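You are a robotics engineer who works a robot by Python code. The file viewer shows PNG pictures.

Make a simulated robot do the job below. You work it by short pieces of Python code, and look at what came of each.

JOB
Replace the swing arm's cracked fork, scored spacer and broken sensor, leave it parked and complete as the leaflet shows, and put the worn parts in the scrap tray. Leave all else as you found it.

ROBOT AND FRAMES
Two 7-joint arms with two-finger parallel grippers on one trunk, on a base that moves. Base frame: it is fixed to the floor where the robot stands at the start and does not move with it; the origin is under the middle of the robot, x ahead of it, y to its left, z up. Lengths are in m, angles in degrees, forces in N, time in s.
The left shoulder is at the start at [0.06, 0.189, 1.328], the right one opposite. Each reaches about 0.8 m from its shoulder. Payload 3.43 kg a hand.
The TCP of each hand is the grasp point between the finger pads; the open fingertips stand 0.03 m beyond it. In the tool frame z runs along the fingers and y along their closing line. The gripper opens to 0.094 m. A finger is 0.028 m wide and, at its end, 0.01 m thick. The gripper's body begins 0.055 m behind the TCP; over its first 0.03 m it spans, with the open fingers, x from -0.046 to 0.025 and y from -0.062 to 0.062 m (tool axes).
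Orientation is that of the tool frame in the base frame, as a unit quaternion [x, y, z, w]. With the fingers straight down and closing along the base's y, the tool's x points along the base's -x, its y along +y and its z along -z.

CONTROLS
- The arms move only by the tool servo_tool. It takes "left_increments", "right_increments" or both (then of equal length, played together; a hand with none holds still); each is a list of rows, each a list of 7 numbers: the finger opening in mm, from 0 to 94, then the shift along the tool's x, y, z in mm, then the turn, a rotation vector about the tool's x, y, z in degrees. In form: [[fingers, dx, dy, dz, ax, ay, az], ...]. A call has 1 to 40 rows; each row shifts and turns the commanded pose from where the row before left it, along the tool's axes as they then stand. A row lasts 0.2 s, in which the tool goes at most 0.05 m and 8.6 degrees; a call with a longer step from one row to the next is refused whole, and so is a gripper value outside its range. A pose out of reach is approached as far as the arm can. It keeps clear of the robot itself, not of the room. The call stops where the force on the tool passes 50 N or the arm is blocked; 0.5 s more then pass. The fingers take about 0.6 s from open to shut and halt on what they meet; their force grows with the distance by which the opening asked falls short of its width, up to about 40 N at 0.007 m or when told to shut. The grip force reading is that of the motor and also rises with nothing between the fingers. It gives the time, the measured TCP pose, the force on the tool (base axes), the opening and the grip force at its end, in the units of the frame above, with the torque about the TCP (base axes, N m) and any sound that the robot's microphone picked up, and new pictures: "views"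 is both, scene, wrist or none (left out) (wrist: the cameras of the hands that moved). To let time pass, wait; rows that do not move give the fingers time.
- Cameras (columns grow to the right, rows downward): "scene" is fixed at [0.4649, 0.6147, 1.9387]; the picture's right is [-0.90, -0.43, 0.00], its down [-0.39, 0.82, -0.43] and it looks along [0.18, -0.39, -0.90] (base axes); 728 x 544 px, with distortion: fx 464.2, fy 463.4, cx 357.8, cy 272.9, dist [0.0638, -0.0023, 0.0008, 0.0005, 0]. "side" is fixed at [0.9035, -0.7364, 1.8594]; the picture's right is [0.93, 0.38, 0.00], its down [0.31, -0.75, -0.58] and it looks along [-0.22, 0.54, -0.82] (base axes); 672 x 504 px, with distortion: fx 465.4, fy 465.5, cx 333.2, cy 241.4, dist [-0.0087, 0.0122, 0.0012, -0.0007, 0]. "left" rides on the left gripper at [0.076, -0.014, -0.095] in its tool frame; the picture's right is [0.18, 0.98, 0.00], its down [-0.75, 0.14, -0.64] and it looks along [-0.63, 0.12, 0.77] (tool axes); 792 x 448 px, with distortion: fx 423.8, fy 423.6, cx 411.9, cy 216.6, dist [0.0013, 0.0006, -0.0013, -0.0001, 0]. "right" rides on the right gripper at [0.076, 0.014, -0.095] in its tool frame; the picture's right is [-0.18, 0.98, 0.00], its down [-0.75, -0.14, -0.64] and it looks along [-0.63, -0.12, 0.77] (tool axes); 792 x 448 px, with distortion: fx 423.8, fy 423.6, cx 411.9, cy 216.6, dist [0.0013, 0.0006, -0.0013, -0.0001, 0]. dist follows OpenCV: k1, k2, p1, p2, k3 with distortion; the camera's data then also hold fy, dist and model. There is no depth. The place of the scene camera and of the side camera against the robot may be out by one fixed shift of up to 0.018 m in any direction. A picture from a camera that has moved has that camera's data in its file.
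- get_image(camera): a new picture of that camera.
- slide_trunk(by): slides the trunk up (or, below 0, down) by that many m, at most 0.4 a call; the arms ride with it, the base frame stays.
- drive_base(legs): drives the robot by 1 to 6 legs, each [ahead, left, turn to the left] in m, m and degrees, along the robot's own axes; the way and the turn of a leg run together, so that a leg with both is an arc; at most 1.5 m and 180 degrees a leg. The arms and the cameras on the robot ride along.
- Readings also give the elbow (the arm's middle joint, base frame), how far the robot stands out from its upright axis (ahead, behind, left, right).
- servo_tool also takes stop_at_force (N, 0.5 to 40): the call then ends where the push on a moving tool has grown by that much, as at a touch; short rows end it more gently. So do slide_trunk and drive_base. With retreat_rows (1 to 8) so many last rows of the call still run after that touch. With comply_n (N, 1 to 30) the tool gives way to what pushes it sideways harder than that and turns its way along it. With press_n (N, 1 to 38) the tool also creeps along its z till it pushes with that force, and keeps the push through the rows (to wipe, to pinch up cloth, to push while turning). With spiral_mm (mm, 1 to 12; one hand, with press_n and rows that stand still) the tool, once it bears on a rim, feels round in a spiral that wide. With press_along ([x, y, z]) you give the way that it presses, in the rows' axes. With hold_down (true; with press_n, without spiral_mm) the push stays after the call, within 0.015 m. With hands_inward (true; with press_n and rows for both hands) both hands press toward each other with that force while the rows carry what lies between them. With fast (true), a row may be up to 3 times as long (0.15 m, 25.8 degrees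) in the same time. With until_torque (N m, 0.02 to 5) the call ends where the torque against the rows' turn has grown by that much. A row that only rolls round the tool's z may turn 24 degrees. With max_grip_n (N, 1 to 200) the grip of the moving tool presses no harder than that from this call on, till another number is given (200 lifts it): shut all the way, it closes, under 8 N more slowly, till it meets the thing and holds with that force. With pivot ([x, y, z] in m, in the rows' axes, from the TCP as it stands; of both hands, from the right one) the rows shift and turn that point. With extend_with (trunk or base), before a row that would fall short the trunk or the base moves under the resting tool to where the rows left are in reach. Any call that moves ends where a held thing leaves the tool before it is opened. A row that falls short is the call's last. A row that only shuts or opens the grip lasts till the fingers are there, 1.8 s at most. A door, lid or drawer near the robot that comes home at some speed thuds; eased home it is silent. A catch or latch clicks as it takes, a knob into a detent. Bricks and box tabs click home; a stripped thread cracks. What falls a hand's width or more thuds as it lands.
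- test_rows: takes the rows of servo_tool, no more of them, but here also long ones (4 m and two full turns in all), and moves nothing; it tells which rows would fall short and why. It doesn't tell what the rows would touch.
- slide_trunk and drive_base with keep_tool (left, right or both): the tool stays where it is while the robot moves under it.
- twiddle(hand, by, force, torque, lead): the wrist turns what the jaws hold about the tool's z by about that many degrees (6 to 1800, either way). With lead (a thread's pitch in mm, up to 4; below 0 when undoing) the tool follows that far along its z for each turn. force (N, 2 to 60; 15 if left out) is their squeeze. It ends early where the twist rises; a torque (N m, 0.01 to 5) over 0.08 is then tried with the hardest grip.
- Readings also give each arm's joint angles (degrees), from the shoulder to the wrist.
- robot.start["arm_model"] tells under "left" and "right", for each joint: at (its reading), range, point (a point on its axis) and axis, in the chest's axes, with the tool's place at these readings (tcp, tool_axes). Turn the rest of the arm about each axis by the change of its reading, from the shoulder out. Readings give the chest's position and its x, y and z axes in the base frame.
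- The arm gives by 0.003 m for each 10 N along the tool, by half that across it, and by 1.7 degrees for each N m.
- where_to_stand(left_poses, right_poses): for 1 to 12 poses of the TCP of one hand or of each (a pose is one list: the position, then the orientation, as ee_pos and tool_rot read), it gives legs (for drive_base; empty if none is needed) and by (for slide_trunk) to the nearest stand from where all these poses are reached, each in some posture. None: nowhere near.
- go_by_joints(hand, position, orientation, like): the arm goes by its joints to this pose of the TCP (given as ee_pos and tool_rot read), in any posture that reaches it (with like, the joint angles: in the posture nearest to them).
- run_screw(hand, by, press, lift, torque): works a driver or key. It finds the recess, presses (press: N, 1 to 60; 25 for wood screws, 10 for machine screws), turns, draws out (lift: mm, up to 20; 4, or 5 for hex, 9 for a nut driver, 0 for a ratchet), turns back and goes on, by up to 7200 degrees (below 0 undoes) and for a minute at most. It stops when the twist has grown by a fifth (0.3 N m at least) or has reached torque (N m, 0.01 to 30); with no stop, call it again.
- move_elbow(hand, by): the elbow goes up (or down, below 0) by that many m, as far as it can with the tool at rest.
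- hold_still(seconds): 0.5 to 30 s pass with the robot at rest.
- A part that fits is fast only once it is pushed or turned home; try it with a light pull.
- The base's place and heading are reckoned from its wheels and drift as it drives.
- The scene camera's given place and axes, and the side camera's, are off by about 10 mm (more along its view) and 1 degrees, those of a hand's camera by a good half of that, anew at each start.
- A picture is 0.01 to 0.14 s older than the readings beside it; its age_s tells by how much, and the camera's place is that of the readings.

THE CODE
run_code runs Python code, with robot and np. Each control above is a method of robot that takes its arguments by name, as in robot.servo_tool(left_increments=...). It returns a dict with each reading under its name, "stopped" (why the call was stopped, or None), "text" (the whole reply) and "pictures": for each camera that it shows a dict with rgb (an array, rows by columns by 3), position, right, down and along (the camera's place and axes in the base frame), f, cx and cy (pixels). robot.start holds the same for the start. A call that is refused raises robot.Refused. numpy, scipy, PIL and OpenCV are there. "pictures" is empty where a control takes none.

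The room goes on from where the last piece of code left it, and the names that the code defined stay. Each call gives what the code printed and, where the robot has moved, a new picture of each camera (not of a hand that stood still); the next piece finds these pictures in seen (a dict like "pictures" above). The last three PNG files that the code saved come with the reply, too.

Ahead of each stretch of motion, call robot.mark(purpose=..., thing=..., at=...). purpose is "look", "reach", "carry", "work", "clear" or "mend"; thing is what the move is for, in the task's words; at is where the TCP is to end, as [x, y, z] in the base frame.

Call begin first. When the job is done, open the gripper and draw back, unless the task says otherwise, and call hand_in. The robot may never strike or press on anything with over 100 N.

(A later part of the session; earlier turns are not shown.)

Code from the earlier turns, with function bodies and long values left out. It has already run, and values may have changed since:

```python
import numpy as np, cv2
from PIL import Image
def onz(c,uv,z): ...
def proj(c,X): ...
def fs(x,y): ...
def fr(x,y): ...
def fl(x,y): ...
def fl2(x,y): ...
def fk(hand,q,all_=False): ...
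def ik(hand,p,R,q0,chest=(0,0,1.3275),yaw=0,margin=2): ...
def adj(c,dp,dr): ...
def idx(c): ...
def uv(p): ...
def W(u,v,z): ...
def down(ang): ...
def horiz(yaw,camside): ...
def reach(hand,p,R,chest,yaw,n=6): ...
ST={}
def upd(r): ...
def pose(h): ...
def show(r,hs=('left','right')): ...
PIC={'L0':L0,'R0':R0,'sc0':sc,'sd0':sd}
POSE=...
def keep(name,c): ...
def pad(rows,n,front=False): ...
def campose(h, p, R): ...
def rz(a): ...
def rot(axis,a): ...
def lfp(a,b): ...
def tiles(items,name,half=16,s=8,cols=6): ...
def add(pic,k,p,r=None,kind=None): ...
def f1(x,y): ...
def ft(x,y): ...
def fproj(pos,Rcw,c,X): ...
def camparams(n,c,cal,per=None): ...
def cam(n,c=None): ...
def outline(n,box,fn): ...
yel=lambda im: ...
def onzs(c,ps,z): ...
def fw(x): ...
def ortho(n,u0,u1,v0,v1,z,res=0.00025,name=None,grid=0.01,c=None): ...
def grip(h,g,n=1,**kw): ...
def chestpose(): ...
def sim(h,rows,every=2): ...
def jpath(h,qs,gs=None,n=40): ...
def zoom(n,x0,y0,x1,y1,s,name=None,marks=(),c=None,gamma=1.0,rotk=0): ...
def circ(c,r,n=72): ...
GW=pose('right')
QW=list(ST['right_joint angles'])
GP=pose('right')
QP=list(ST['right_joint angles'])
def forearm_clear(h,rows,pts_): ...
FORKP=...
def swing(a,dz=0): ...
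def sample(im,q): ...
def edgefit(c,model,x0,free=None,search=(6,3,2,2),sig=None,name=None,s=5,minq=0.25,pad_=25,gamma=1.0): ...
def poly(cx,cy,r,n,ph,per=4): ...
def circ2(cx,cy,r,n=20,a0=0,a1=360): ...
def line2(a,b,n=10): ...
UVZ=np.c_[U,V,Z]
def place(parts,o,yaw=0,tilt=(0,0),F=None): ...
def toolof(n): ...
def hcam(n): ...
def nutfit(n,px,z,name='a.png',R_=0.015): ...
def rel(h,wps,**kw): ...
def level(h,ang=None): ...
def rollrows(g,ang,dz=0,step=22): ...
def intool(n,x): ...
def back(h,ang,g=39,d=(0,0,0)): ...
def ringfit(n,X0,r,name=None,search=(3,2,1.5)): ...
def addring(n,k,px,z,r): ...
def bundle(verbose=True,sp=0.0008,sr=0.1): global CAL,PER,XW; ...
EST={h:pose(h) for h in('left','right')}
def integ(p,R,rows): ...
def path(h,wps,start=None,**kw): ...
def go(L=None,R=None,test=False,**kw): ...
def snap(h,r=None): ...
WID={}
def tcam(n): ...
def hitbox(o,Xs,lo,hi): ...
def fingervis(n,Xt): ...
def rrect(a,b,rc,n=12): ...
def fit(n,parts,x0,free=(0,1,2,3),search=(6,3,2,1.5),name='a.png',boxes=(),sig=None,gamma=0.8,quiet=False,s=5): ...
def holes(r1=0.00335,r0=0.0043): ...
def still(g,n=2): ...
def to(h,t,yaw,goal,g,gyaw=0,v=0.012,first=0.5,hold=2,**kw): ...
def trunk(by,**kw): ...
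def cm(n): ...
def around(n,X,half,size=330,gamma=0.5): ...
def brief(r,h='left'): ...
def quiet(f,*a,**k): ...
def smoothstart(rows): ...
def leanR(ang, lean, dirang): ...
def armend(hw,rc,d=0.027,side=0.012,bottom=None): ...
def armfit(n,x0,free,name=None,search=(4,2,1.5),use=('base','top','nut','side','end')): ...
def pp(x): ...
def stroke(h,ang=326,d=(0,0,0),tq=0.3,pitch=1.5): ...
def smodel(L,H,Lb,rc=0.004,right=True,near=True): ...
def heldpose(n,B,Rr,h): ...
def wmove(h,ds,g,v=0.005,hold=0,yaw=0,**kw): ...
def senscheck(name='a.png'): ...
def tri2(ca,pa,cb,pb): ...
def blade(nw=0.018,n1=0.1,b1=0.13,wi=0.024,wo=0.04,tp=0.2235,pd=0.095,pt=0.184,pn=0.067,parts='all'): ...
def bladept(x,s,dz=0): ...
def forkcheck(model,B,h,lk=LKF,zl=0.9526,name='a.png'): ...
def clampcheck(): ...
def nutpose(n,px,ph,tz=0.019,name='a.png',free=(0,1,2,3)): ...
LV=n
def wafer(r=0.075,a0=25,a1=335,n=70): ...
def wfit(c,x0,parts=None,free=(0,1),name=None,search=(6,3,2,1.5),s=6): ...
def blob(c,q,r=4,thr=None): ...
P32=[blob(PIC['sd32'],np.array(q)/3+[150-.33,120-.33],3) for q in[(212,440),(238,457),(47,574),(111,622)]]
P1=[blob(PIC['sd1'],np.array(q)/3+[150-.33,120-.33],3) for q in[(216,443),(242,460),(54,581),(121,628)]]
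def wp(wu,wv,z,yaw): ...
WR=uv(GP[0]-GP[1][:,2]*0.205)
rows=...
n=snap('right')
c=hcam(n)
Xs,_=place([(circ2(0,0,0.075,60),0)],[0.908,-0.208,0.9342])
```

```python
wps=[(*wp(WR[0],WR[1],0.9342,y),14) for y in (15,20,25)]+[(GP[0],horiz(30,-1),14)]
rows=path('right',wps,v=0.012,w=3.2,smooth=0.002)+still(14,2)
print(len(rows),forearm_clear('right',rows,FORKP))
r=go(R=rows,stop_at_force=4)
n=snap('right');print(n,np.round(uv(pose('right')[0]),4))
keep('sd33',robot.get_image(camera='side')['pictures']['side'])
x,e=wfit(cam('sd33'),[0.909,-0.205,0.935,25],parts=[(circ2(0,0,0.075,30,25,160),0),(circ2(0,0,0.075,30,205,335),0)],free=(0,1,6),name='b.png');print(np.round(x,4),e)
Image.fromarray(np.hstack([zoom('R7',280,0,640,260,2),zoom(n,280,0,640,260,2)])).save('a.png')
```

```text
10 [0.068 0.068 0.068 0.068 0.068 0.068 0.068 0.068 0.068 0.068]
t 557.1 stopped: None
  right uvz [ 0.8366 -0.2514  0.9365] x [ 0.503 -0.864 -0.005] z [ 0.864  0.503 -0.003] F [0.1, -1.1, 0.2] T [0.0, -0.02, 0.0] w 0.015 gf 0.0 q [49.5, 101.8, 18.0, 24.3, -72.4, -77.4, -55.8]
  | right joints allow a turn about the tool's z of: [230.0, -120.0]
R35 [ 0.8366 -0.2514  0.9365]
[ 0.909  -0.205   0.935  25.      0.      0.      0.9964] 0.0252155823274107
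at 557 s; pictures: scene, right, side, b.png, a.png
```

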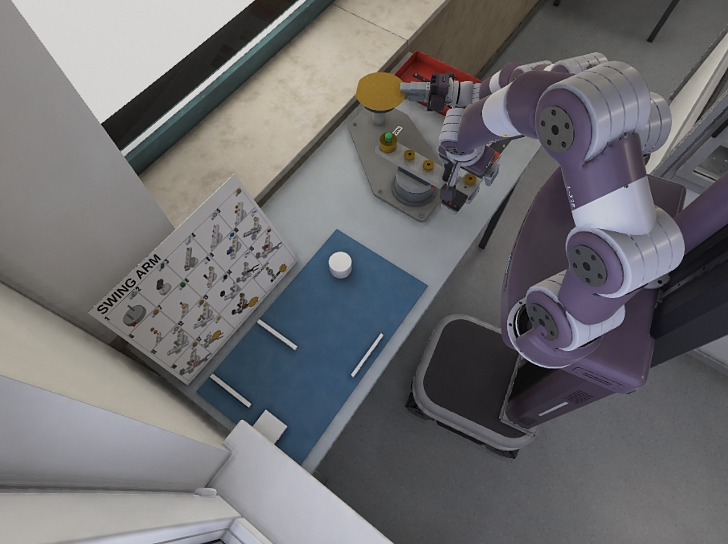

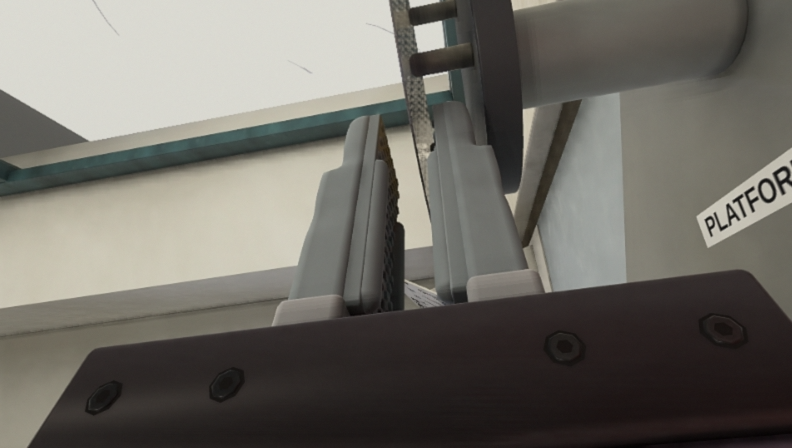

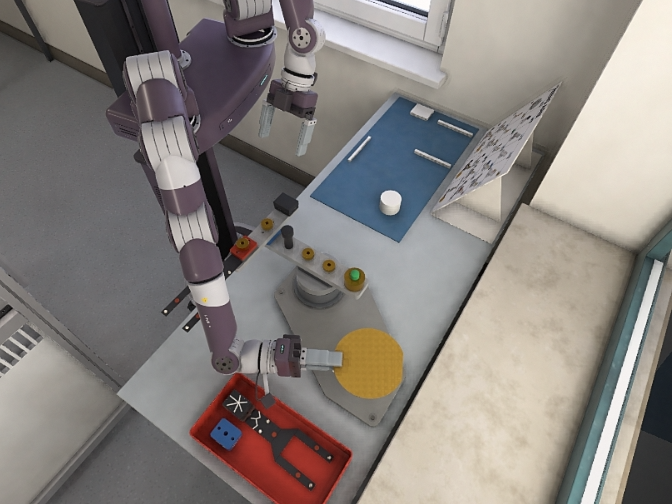

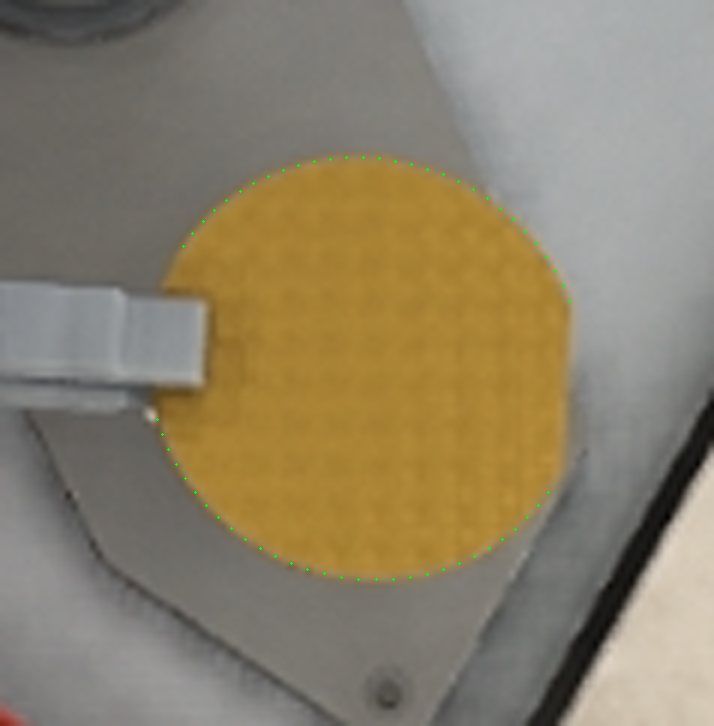

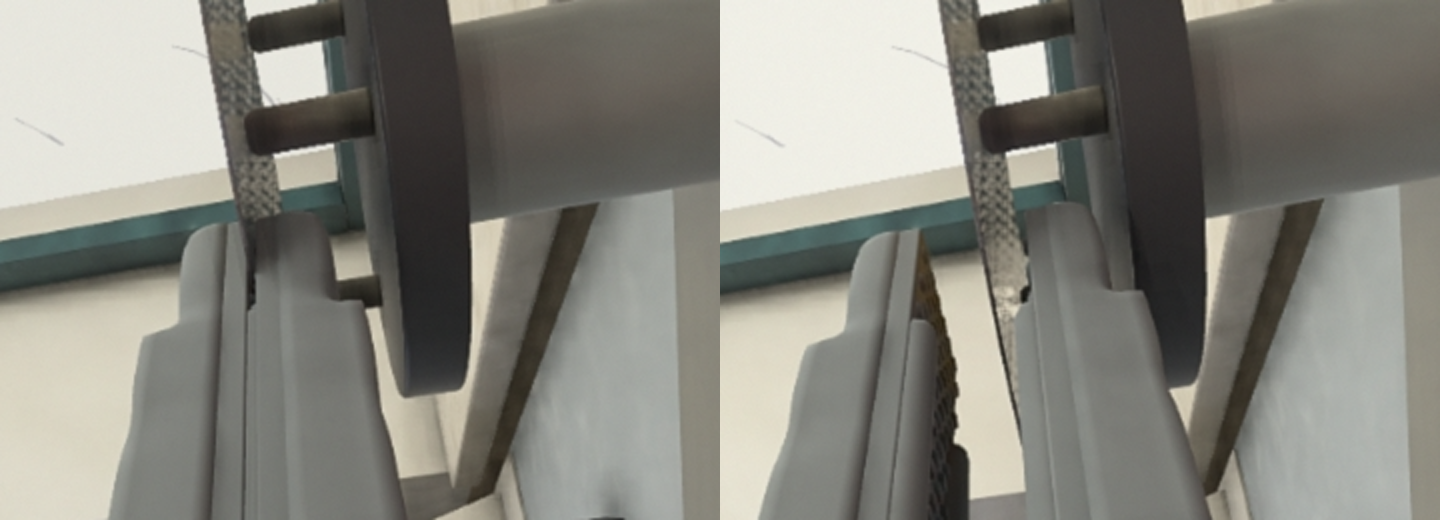

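```python
rows=[[10,0,0.7,0.6,0,0,0],[8,0,0.5,0.4,0,0,0]]+still(8,1)
r=go(R=rows)
n=snap('right');print(n,np.round(uv(pose('right')[0]),4))
Image.fromarray(np.hstack([zoom('R7',280,0,640,260,2),zoom(n,280,0,640,260,2)])).save('a.png')
def shift(a,b,box):
    x0,y0,x1,y1=box;A=cv2.cvtColor(PIC[a]['rgb'],cv2.COLOR_RGB2GRAY).astype(np.float32);B=cv2.cvtColor(PIC[b]['rgb'],cv2.COLOR_RGB2GRAY).astype(np.float32)
    A4=cv2.resize(A,None,fx=4,fy=4,interpolation=cv2.INTER_CUBIC);B4=cv2.resize(B,None,fx=4,fy=4,interpolation=cv2.INTER_CUBIC)
    m=20;X0,Y0=max(0,x0-m),max(0,y0-m)
    res=cv2.matchTemplate(B4[Y0*4:(y1+m)*4,X0*4:(x1+m)*4],A4[y0*4:y1*4,x0*4:x1*4],cv2.TM_CCOEFF_NORMED);_,mx,_,l=cv2.minMaxLoc(res)
    return l[0]/4+X0-x0,l[1]/4+Y0-y0,round(mx,2)
print(shift('R7',n,(396,40,475,85)),shift('R7','R35',(396,40,475,85)),np.round(uv(POSE['R7'][0]),4))
```

```text
t 558.2 stopped: None
  right uvz [ 0.838  -0.2516  0.9338] x [ 0.505 -0.863 -0.002] z [0.863 0.505 0.   ] F [-0.8, 0.0, -0.2] T [0.01, -0.04, 0.02] w 0.0075 gf 0.0 q [49.3, 103.5, 16.5, 23.2, -72.4, -77.3, -55.1]
  | right joints allow a turn about the tool's z of: [230.0, -120.0]
R36 [ 0.838  -0.2516  0.9338]
(4.25, 3.75, 0.96) (5.5, -0.75, 0.94) [ 0.8378 -0.2496  0.9342]
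at 558 s; pictures: scene, right, side, a.png
```

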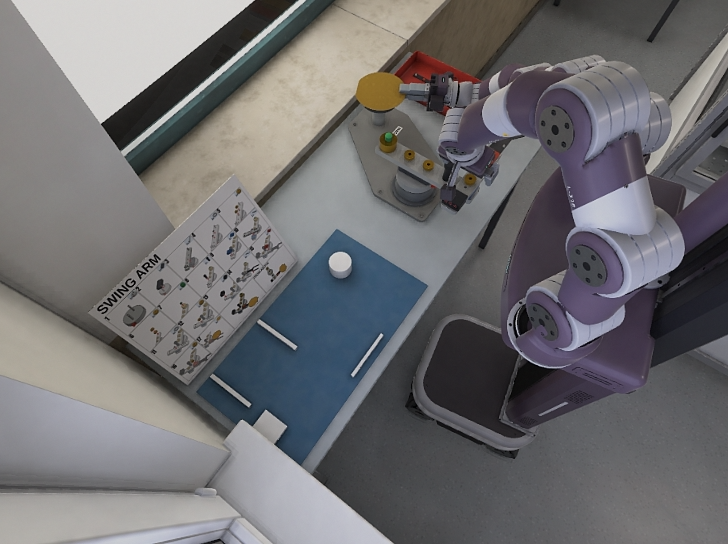

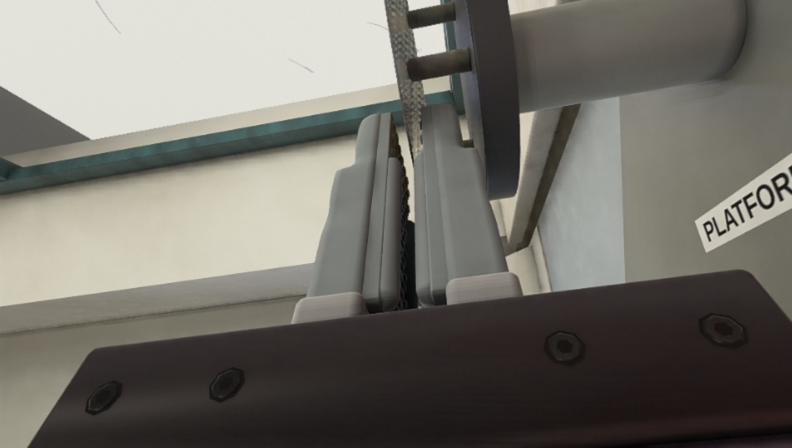

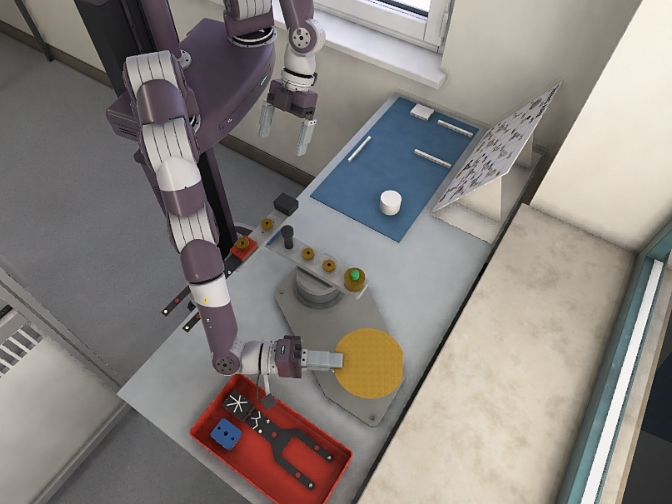

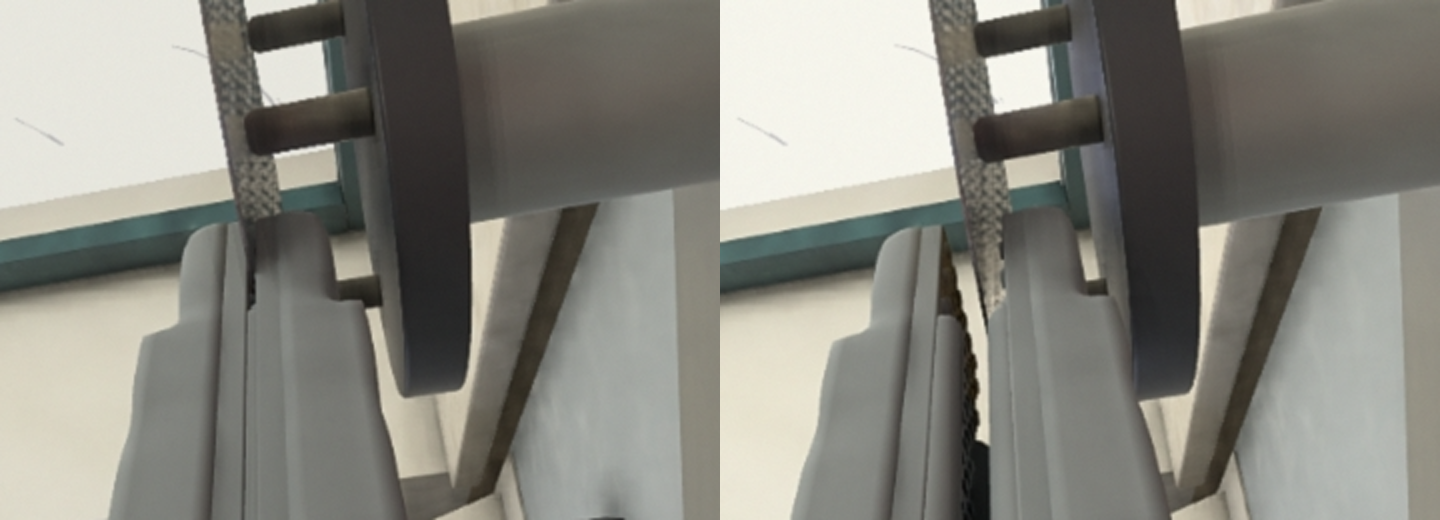

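```python
r=grip('right',0,1,max_grip_n=14)
n=snap('right')
keep('sd34',robot.get_image(camera='side')['pictures']['side'])
WP=[(circ2(0,0,0.075,30,25,160),0),(circ2(0,0,0.075,30,205,335),0)]
x,e=wfit(cam('sd34'),[0.909,-0.205,0.935,25],parts=WP,free=(0,1,6));print(np.round(x,4),e)
PG=pose('right');print(n,np.round(uv(PG[0]),4),np.round(uv(EST['right'][0]),4))
if ST['right_grip_width']<0.004:
    robot.mark(purpose='carry',thing='wafer',at=[float(x) for x in GW[0]])
    r=wmove('right',[(0,0,22)],0,v=0.008)
    n2=snap('right')
    Image.fromarray(np.hstack([zoom('R6',280,0,640,260,2),zoom(n2,280,0,640,260,2)])).save('a.png')
```

```text
t 558.8 stopped: None
  right uvz [ 0.8379 -0.2516  0.9336] x [ 0.505 -0.863 -0.004] z [ 0.863  0.505 -0.001] F [0.5, 0.0, -0.1] T [0.0, 0.0, 0.01] w 0.0004 gf 4.2 q [49.3, 103.5, 16.6, 23.3, -72.4, -77.3, -55.1]
  | right joints allow a turn about the tool's z of: [230.0, -120.0]
[ 0.9084 -0.2047  0.935  25.      0.      0.      0.9965] 0.024496749854581477
R37 [ 0.8379 -0.2516  0.9336] [ 0.838  -0.2509  0.9338]
t 560.2 stopped: None
  right uvz [ 0.8389 -0.2488  0.9551] x [ 0.505 -0.863 -0.004] z [ 0.863  0.505 -0.001] F [-0.2, 0.4, 0.4] T [-0.05, 0.02, -0.03] w 0.0004 gf 3.4 q [49.1, 94.3, 23.2, 28.4, -71.6, -77.9, -57.7]
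  | right joints allow a turn about the tool's z of: [230.0, -120.0]
at 560 s; pictures: scene, right, side, a.png
```

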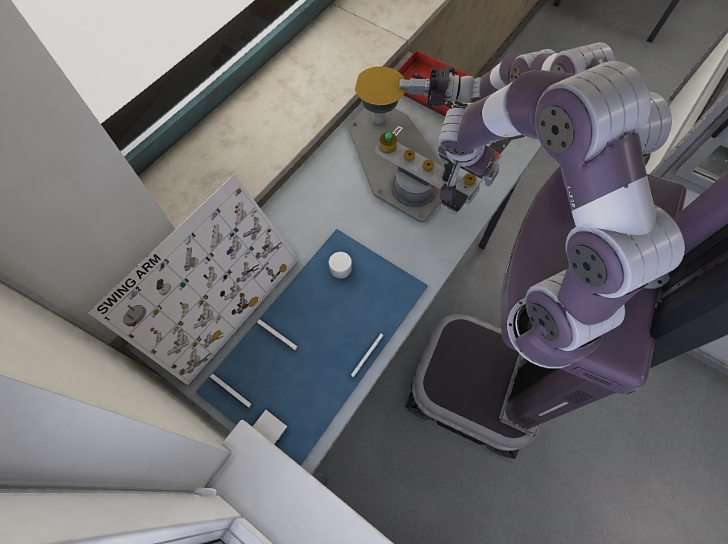

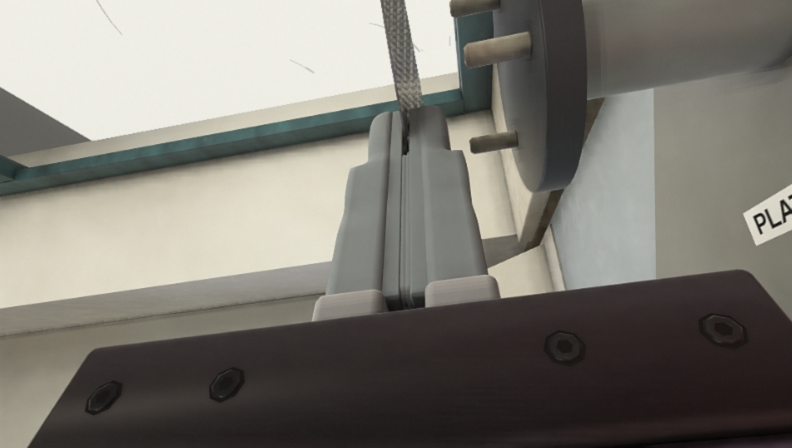

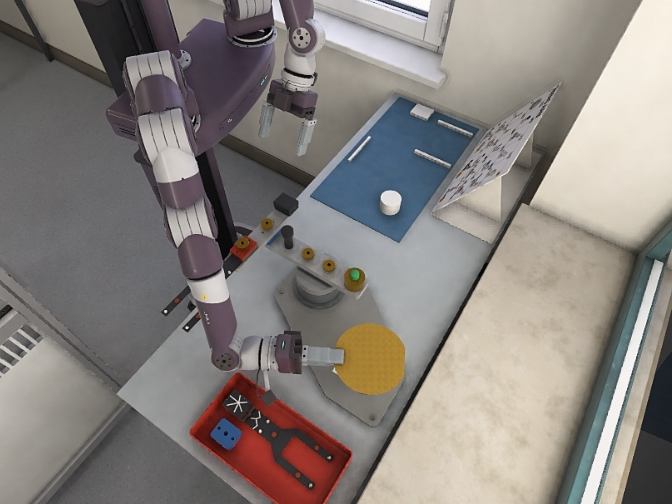

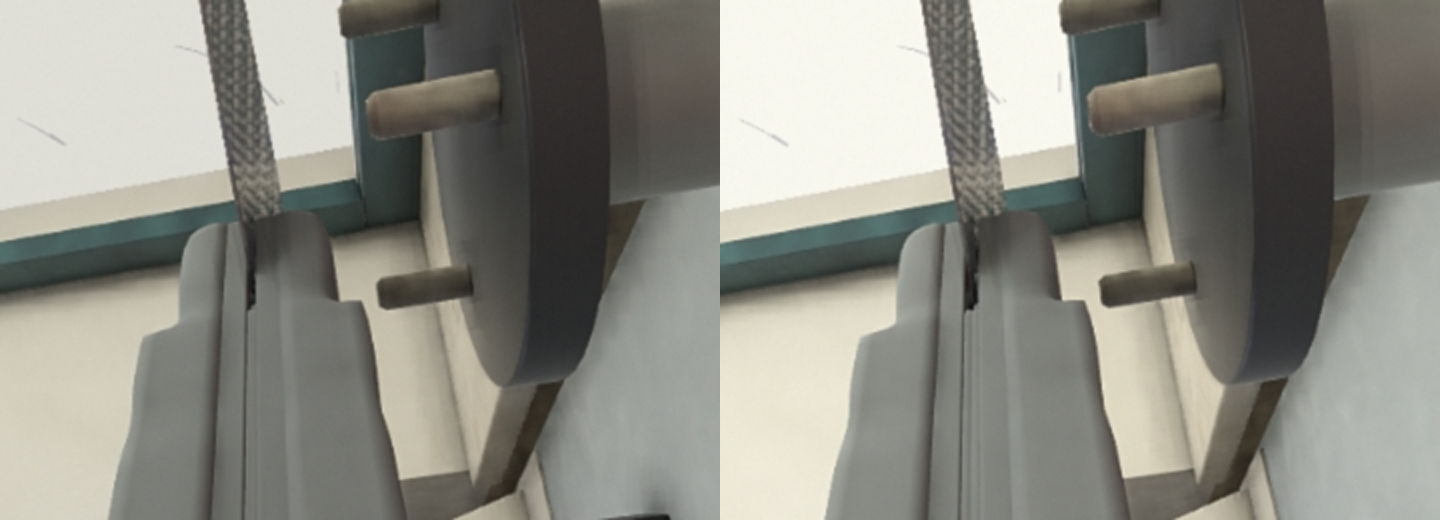

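```python
print({k:WID.get(k) for k in('R4','R5','R6','R7',n2)})
TG=np.array([0.4404,-0.2955,0.9548]);YG=3.3
def hp(u,v,z,yaw): return W(u,v,z),horiz(yaw,-1)
rows=path('right',[(*hp(0.838,-0.262,1.02,26),0),(*hp(0.79,-0.29,1.05,19),0),(*hp(0.66,-0.305,1.05,10),0),(*hp(0.53,-0.30,1.048,5),0),(*hp(0.455,-0.296,1.005,YG),0),(*hp(TG[0],TG[1],0.988,YG),0),(*hp(TG[0],TG[1],0.974,YG),0)],v=0.022,w=3,smooth=0.025)
rows=smoothstart(rows)+still(0,2)
go(R=rows,test=True);sim('right',rows,3);print(forearm_clear('right',rows,FORKP))
```

```text
{'R4': None, 'R5': None, 'R6': None, 'R7': None, 'R38': 0.0004}
28 rows: every row is in reach
0 tcp [ 0.839 -0.25   0.959] wrist [ 0.661 -0.352  0.959] elbow [ 0.519 -0.242  1.164] [ 49.  94.  23.  29. -71. -78. -58.] 0.0
3 tcp [ 0.836 -0.26   1.008] wrist [ 0.653 -0.352  1.008] elbow [ 0.524 -0.249  1.225] [ 50.  78.  33.  39. -68. -78. -62.] 0.0
6 tcp [ 0.796 -0.284  1.044] wrist [ 0.603 -0.354  1.044] elbow [ 0.504 -0.262  1.281] [ 54.  62.  43.  52. -65. -80. -70.] 0.0
9 tcp [ 0.734 -0.296  1.05 ] wrist [ 0.536 -0.349  1.05 ] elbow [ 0.472 -0.275  1.304] [ 61.  53.  52.  62. -65. -84. -77.] 0.0
12 tcp [ 0.669 -0.303  1.05 ] wrist [ 0.467 -0.34   1.05 ] elbow [ 0.434 -0.288  1.315] [ 69.  47.  58.  70. -69. -88. -85.] 0.0
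15 tcp [ 0.604 -0.302  1.049] wrist [ 0.401 -0.33   1.049] elbow [ 0.389 -0.301  1.32 ] [ 79.  43.  63.  75. -76. -90. -91.] 0.0
18 tcp [ 0.539 -0.3    1.046] wrist [ 0.335 -0.319  1.046] elbow [ 0.333 -0.31   1.319] [ 92.  41.  66.  78. -87. -90. -95.] 0.0
21 tcp [ 0.481 -0.297  1.019] wrist [ 0.276 -0.311  1.019] elbow [ 0.276 -0.314  1.292] [106.  47.  67.  74. -99. -89. -98.] 0.0
24 tcp [ 0.441 -0.295  0.98 ] wrist [ 0.236 -0.307  0.981] elbow [ 0.235 -0.31   1.253] [ 115.   57.   65.   66. -107.  -87.  -98.] 0.0
27 tcp [ 0.441 -0.295  0.974] wrist [ 0.236 -0.307  0.974] elbow [ 0.235 -0.31   1.247] [ 115.   59.   65.   65. -107.  -87.  -98.] 0.0
[0.084 0.087 0.095 0.099 0.099 0.096 0.094 0.093 0.093 0.093 0.093 0.093 0.093 0.093 0.092 0.092 0.092 0.091 0.09  0.088 0.089 0.093 0.1   0.107 0.111 0.11
 0.11  0.11 ]
at 560 s; pictures: scene, side
```

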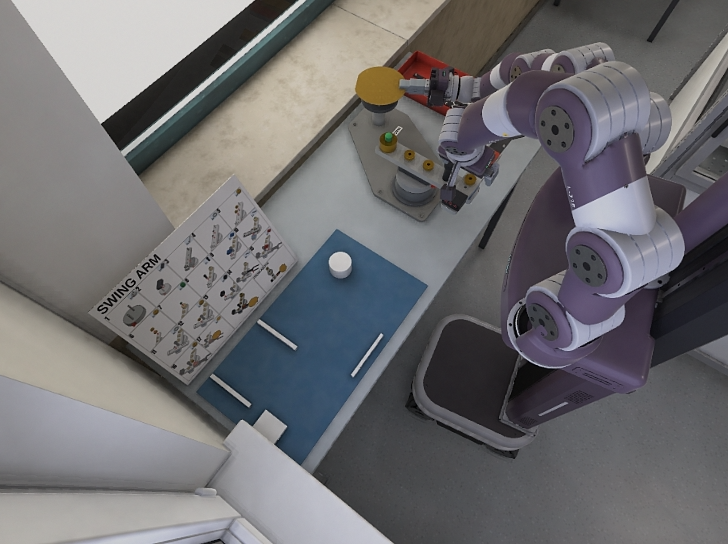

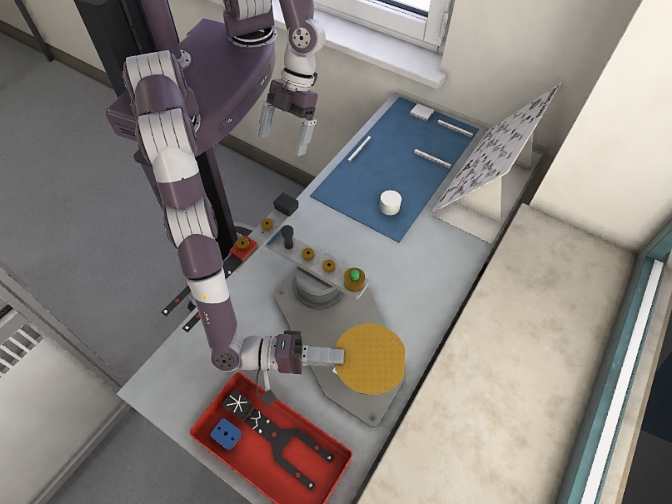

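```python
robot.mark(purpose='carry',thing='wafer',at=[float(x) for x in W(*TG)])
r=go(R=rows)
n=snap('right');nl=snap('left');keep('sd35',robot.get_image(camera='side')['pictures']['side'])
p,R=pose('right');print(n,nl,np.round(uv(p),4),np.round(UVZ.T@R,3).tolist())
WF=[(circ2(0,0,0.075,30,25,165),0),(circ2(0,0,0.075,30,205,335),0)]
x,e=wfit(cam('sd35'),[0.526,-0.287,uv(p)[2]+0.001,-1.7],parts=WF,free=(0,1,6),name='a.png');print(np.round(x,4),e)
zoom(nl,300,90,500,240,6,'b.png',c=PIC[nl])
```

```text
t 566.6 stopped: None
  right uvz [ 0.4409 -0.2924  0.9727] x [ 0.061 -0.998 -0.001] z [0.998 0.061 0.005] F [-0.6, -0.5, -0.9] T [0.03, 0.04, -0.02] w 0.0004 gf 3.9 q [115.3, 57.4, 66.7, 63.4, -107.4, -87.9, -97.2]
  | right joints allow a turn about the tool's z of: [280.0, -80.0]
R39 L107 [ 0.4409 -0.2924  0.9727] [[0.061, 0.005, 0.998], [-0.998, 0.002, 0.061], [-0.001, -1.0, 0.005]]
[ 0.5233 -0.2829  0.9737 -1.7     0.      0.      0.9981] 0.0964341184413971
at 567 s; pictures: scene, right, side, a.png, b.png
```

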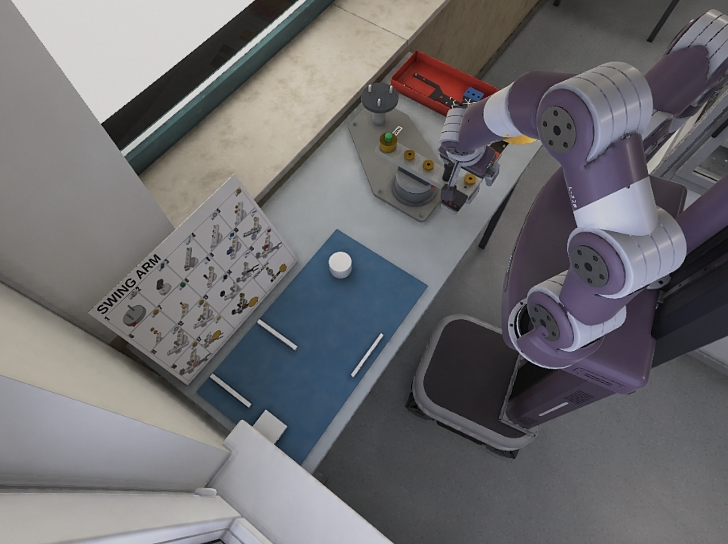

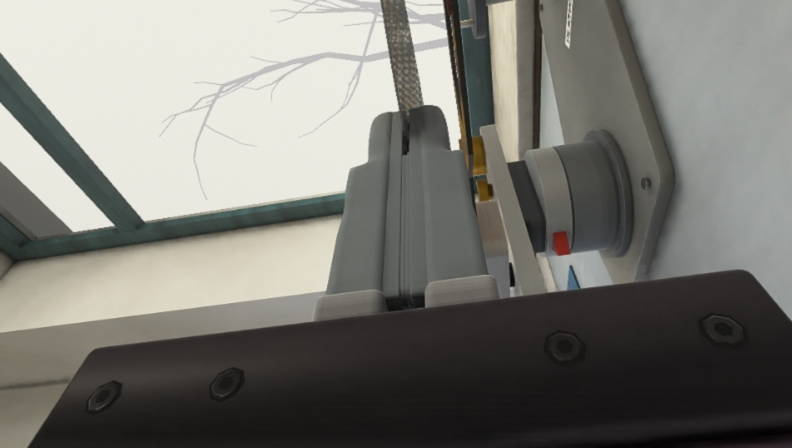

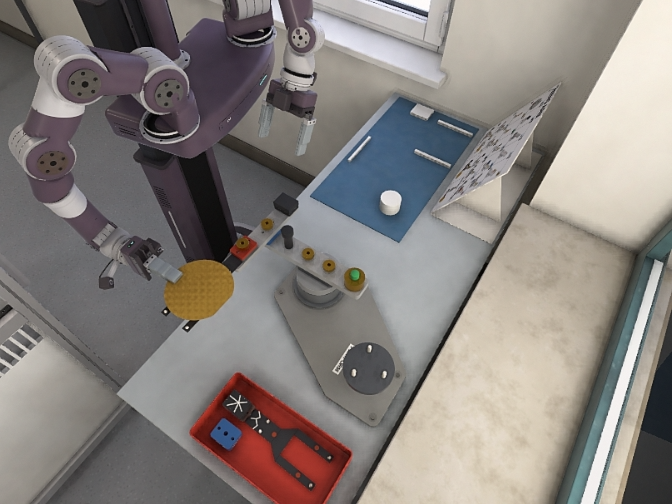

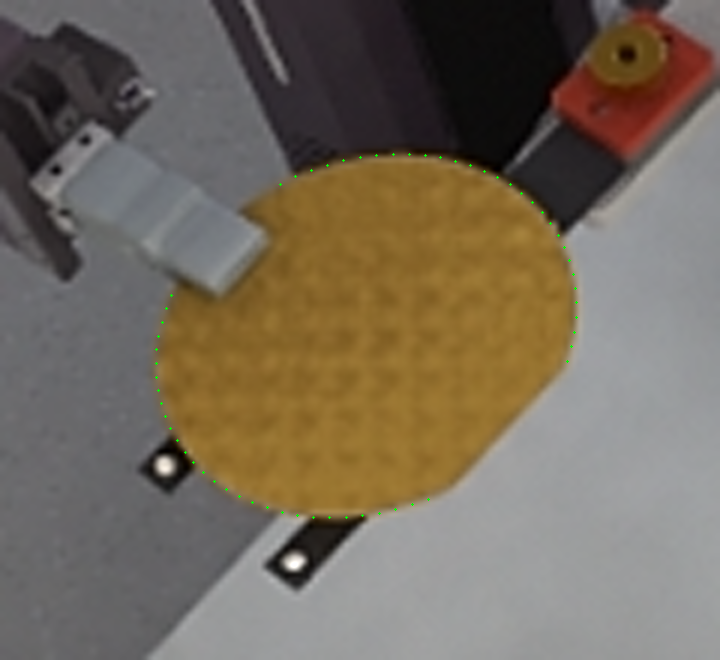

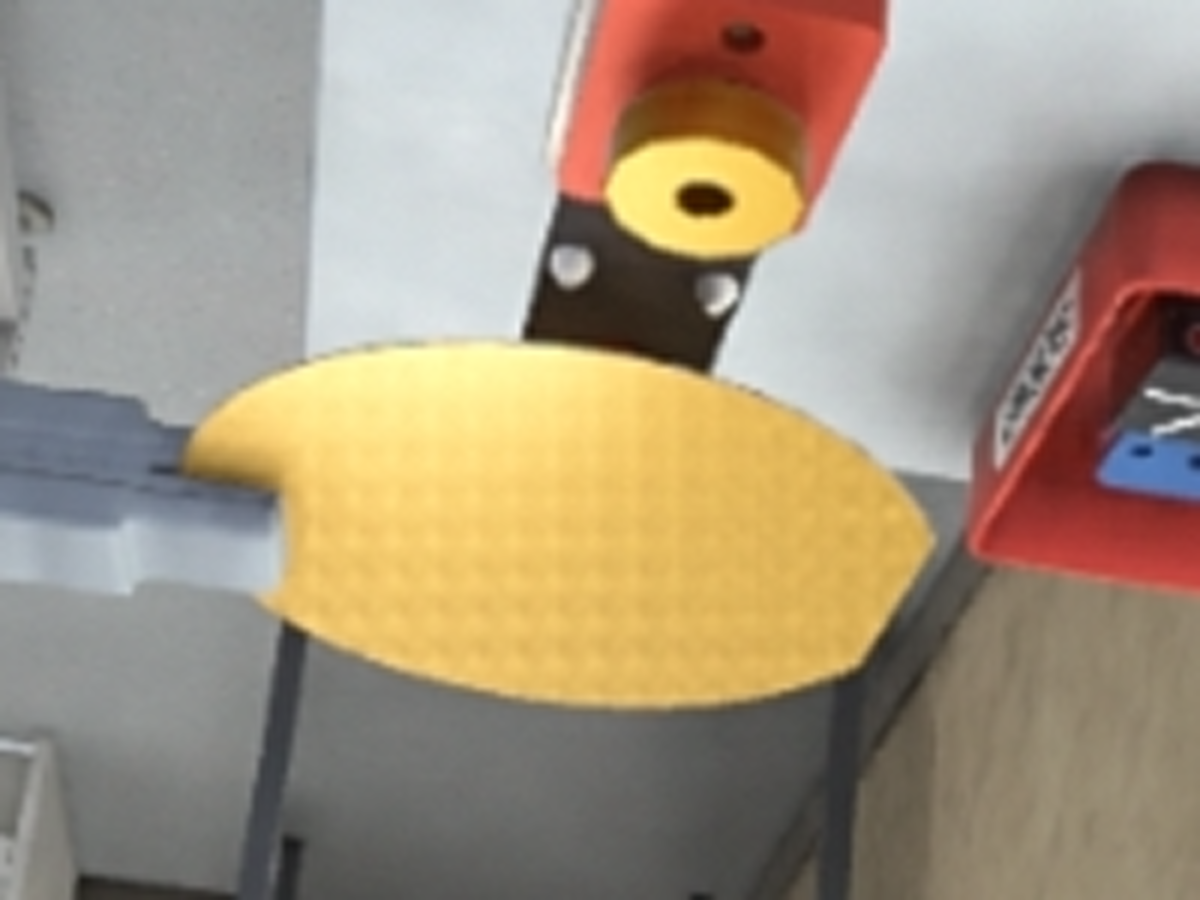

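```python
bm=lambda x:place(blade(),x[:3],x[3],x[4:6])
cs=cam('sd32');cl=hcam('L106')
xs,e=edgefit(cs,bm,[0.5303,-0.1425,0.955,-91.3,0,0],free=[0,1,3],search=(3,2,1.5,1.5),name='a.png',s=8);print('side',np.round(xs,4),round(e,2))
bm2=lambda x:tuple(a[(lambda q:q[:,1]>134)(proj(cl,place(blade(),[0.5303,-0.1445,0.955],-91.4)[0]))] for a in place(blade(),x[:3],x[3],x[4:6]))
xl,e=edgefit(cl,bm2,[0.5303,-0.1445,0.955,-91.4,0,0],free=[0,1,3],search=(6,3,2,1.5),name='b.png',s=8);print('left',np.round(xl,4),round(e,2))
def infork(X,x): return rz(x[3]).T@(np.array(X)-x[:3])
for q in P32: print(np.round(infork(uv(onz(cs,q,0.958)),xs)*1000,1),end=' ')
print()
PL=[blob(PIC['L106'],np.array(q)/2,4) for q in[(787,268),(836,278),(727,381),(819,398)]]
for q in PL: print(np.round(infork(uv(onz(cl,q,0.958)),xl)*1000,1),end=' ')
print(np.abs(np.array(PIC['L106']['position'])-PIC['L107']['position']))
```

```text
side [  0.5297  -0.1431   0.955  -91.5029   0.       0.    ] 0.17
left [  0.5301  -0.1413   0.955  -91.4915   0.       0.    ] 0.26
[ 66.4 -11.9   3. ] [66.1 13.4  3. ] [217.  -31.2   3. ] [217.7  33.6   3. ] 
[ 66.5 -12.    3. ] [67.  14.4  3. ] [215.1 -30.6   3. ] [215.6  33.    3. ] [0.0031 0.0004 0.0008]
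at 567 s; pictures: a.png, b.png
```

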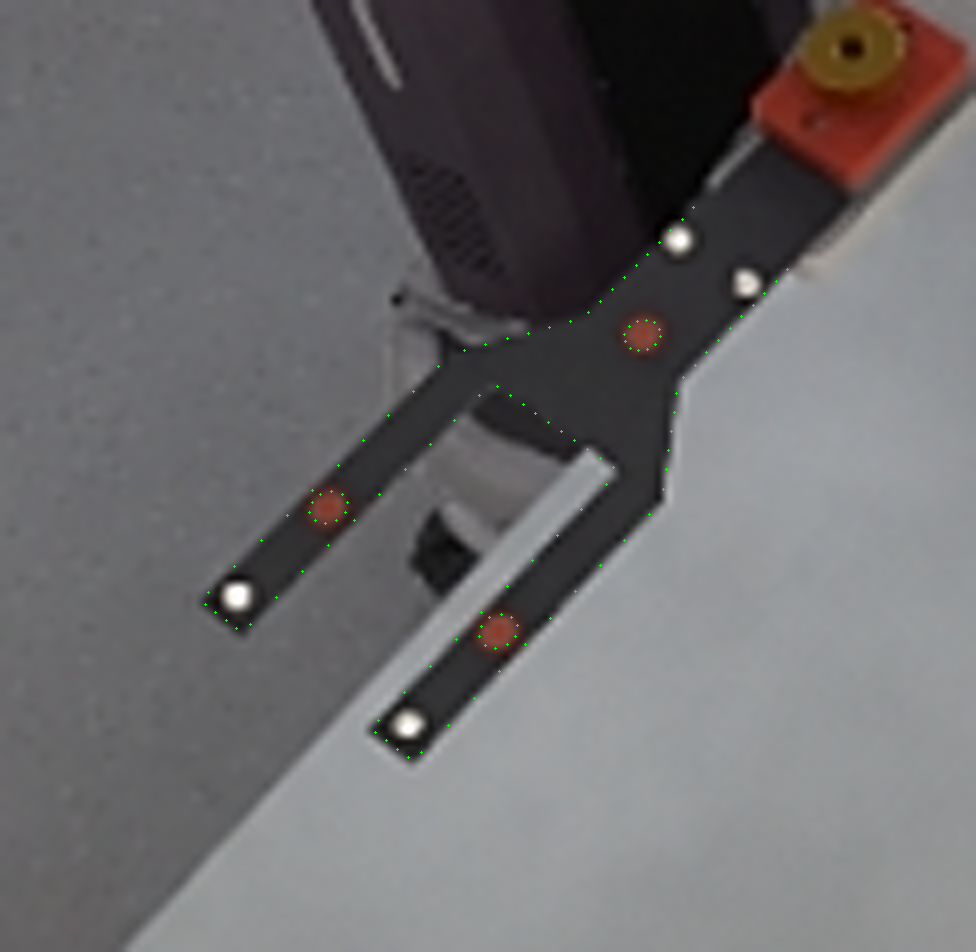

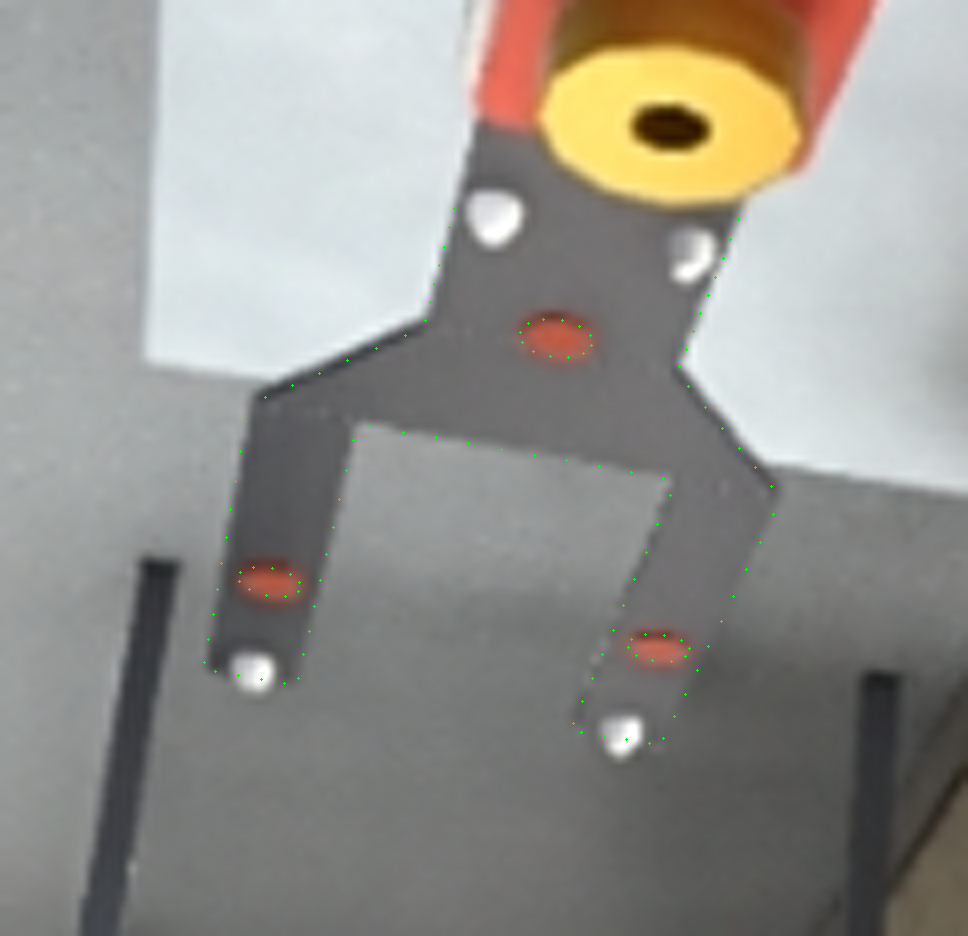

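```python
def regL(nl):
    c=dict(cl);c['rgb']=PIC[nl]['rgb']
    d=np.array(shift('L106',nl,(385,75,450,135))[:2]);c['cx']=cl['cx']+d[0];c['cy']=cl['cy']+d[1];return c,d
def wafer2(ns,nl,z0,u0=0.524,v0=-0.284,names=(None,None)):
    c2,d=regL(nl);out=[]
    for z in(z0-0.002,z0+0.002):
        a,ea=wfit(cam(ns),[u0,v0,z,-1.7],parts=WF,free=(0,1,6),name=names[0])
        b,eb=wfit(c2,[u0,v0,z,-1.7],parts=[(circ2(0,0,0.075,30,25,155),0),(circ2(0,0,0.075,24,235,335),0)],free=(0,1,6),name=names[1],s=8)
        out.append((infork(a[:3],xs)*1000,infork(b[:3],xl)*1000,a[6],b[6],ea,eb))
    (a0,b0),(a1,b1)=out[0][:2],out[1][:2];t=(a0[0]-b0[0])/((b1[0]-b0[0])-(a1[0]-a0[0]))
    A=a0+(a1-a0)*t;B=b0+(b1-b0)*t
    print('Lshift',d,'side',np.round(A,1),'left',np.round(B,1),'scales',np.round(np.array(out[0][2:4])+t*(np.array(out[1][2:4])-out[0][2:4]),4),'res',np.round(out[0][4:],2));return A,B
A,B=wafer2('sd35','L107',0.974,names=(None,'a.png'))
# old seat, same method
X=np.array([uv(onz(cam('sd1'),q,0.958)) for q in P1]);m0,m1=X[:2].mean(0),X[2:].mean(0);ax=(m1-m0)/np.linalg.norm(m1-m0)
for z in(0.956,0.957,0.958):
    a,_=wfit(cam('sd1'),[0.5315,-0.2875,z,0],parts=WF,free=(0,1,6));d=a[:3]-m0
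    print(z,round(a[6],4),np.round([d@ax*1000+66.3,(d@np.cross([0,0,1],ax))*1000+1.0],1))
```

```text
Lshift [1.5  0.25] side [140.   -2.5  19.3] left [140.   -2.4  19.3] scales [0.9974 1.0052] res [0.1  0.16]
0.956 0.9935 [143.7  -1. ]
0.957 0.9924 [144.   -0.5]
0.958 0.9912 [144.2   0. ]
at 567 s; pictures: a.png
```

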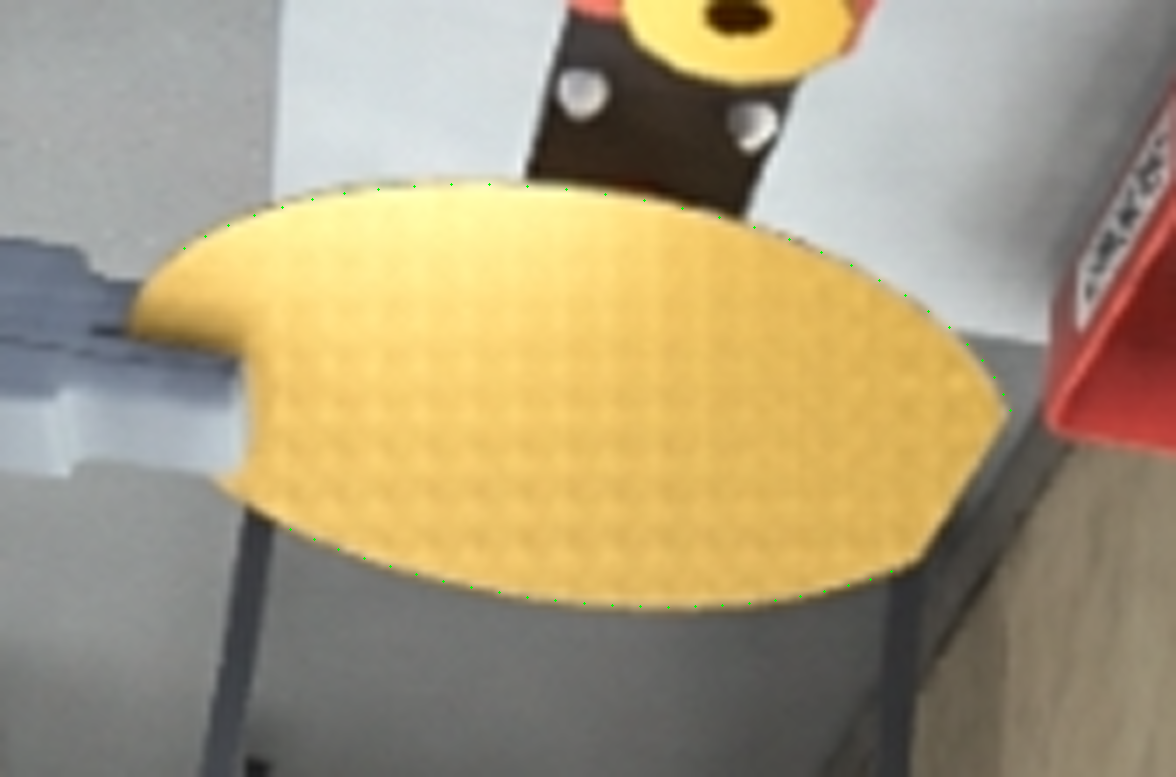

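```python
r=wmove('right',[(2.4,-2.8,-6),(2.4,-2.8,-9)],0,v=0.004,hold=2)
def look(i):
    n=snap('right');nl=snap('left');ns='sd%d'%i;keep(ns,robot.get_image(camera='side')['pictures']['side']);print(n,nl,ns);return n,nl,ns
n,nl,ns=look(36)
A,B=wafer2(ns,nl,0.965,0.526,-0.287,names=('b.png','a.png'))
```

```text
t 568.1 stopped: None
  right uvz [ 0.4426 -0.2966  0.9658] x [ 0.058 -0.998 -0.002] z [0.998 0.058 0.002] F [0.4, 0.3, -0.7] T [0.02, 0.04, 0.01] w 0.0004 gf 3.4 q [114.4, 59.7, 65.8, 61.5, -106.6, -88.1, -96.7]
  | right joints allow a turn about the tool's z of: [280.0, -80.0]
R40 L108 sd36
Lshift [1.5  0.25] side [143.3   0.6  11.3] left [143.3   0.7  11.3] scales [0.9969 1.0051] res [0.08 0.12]
at 568 s; pictures: scene, right, side, b.png, a.png
```

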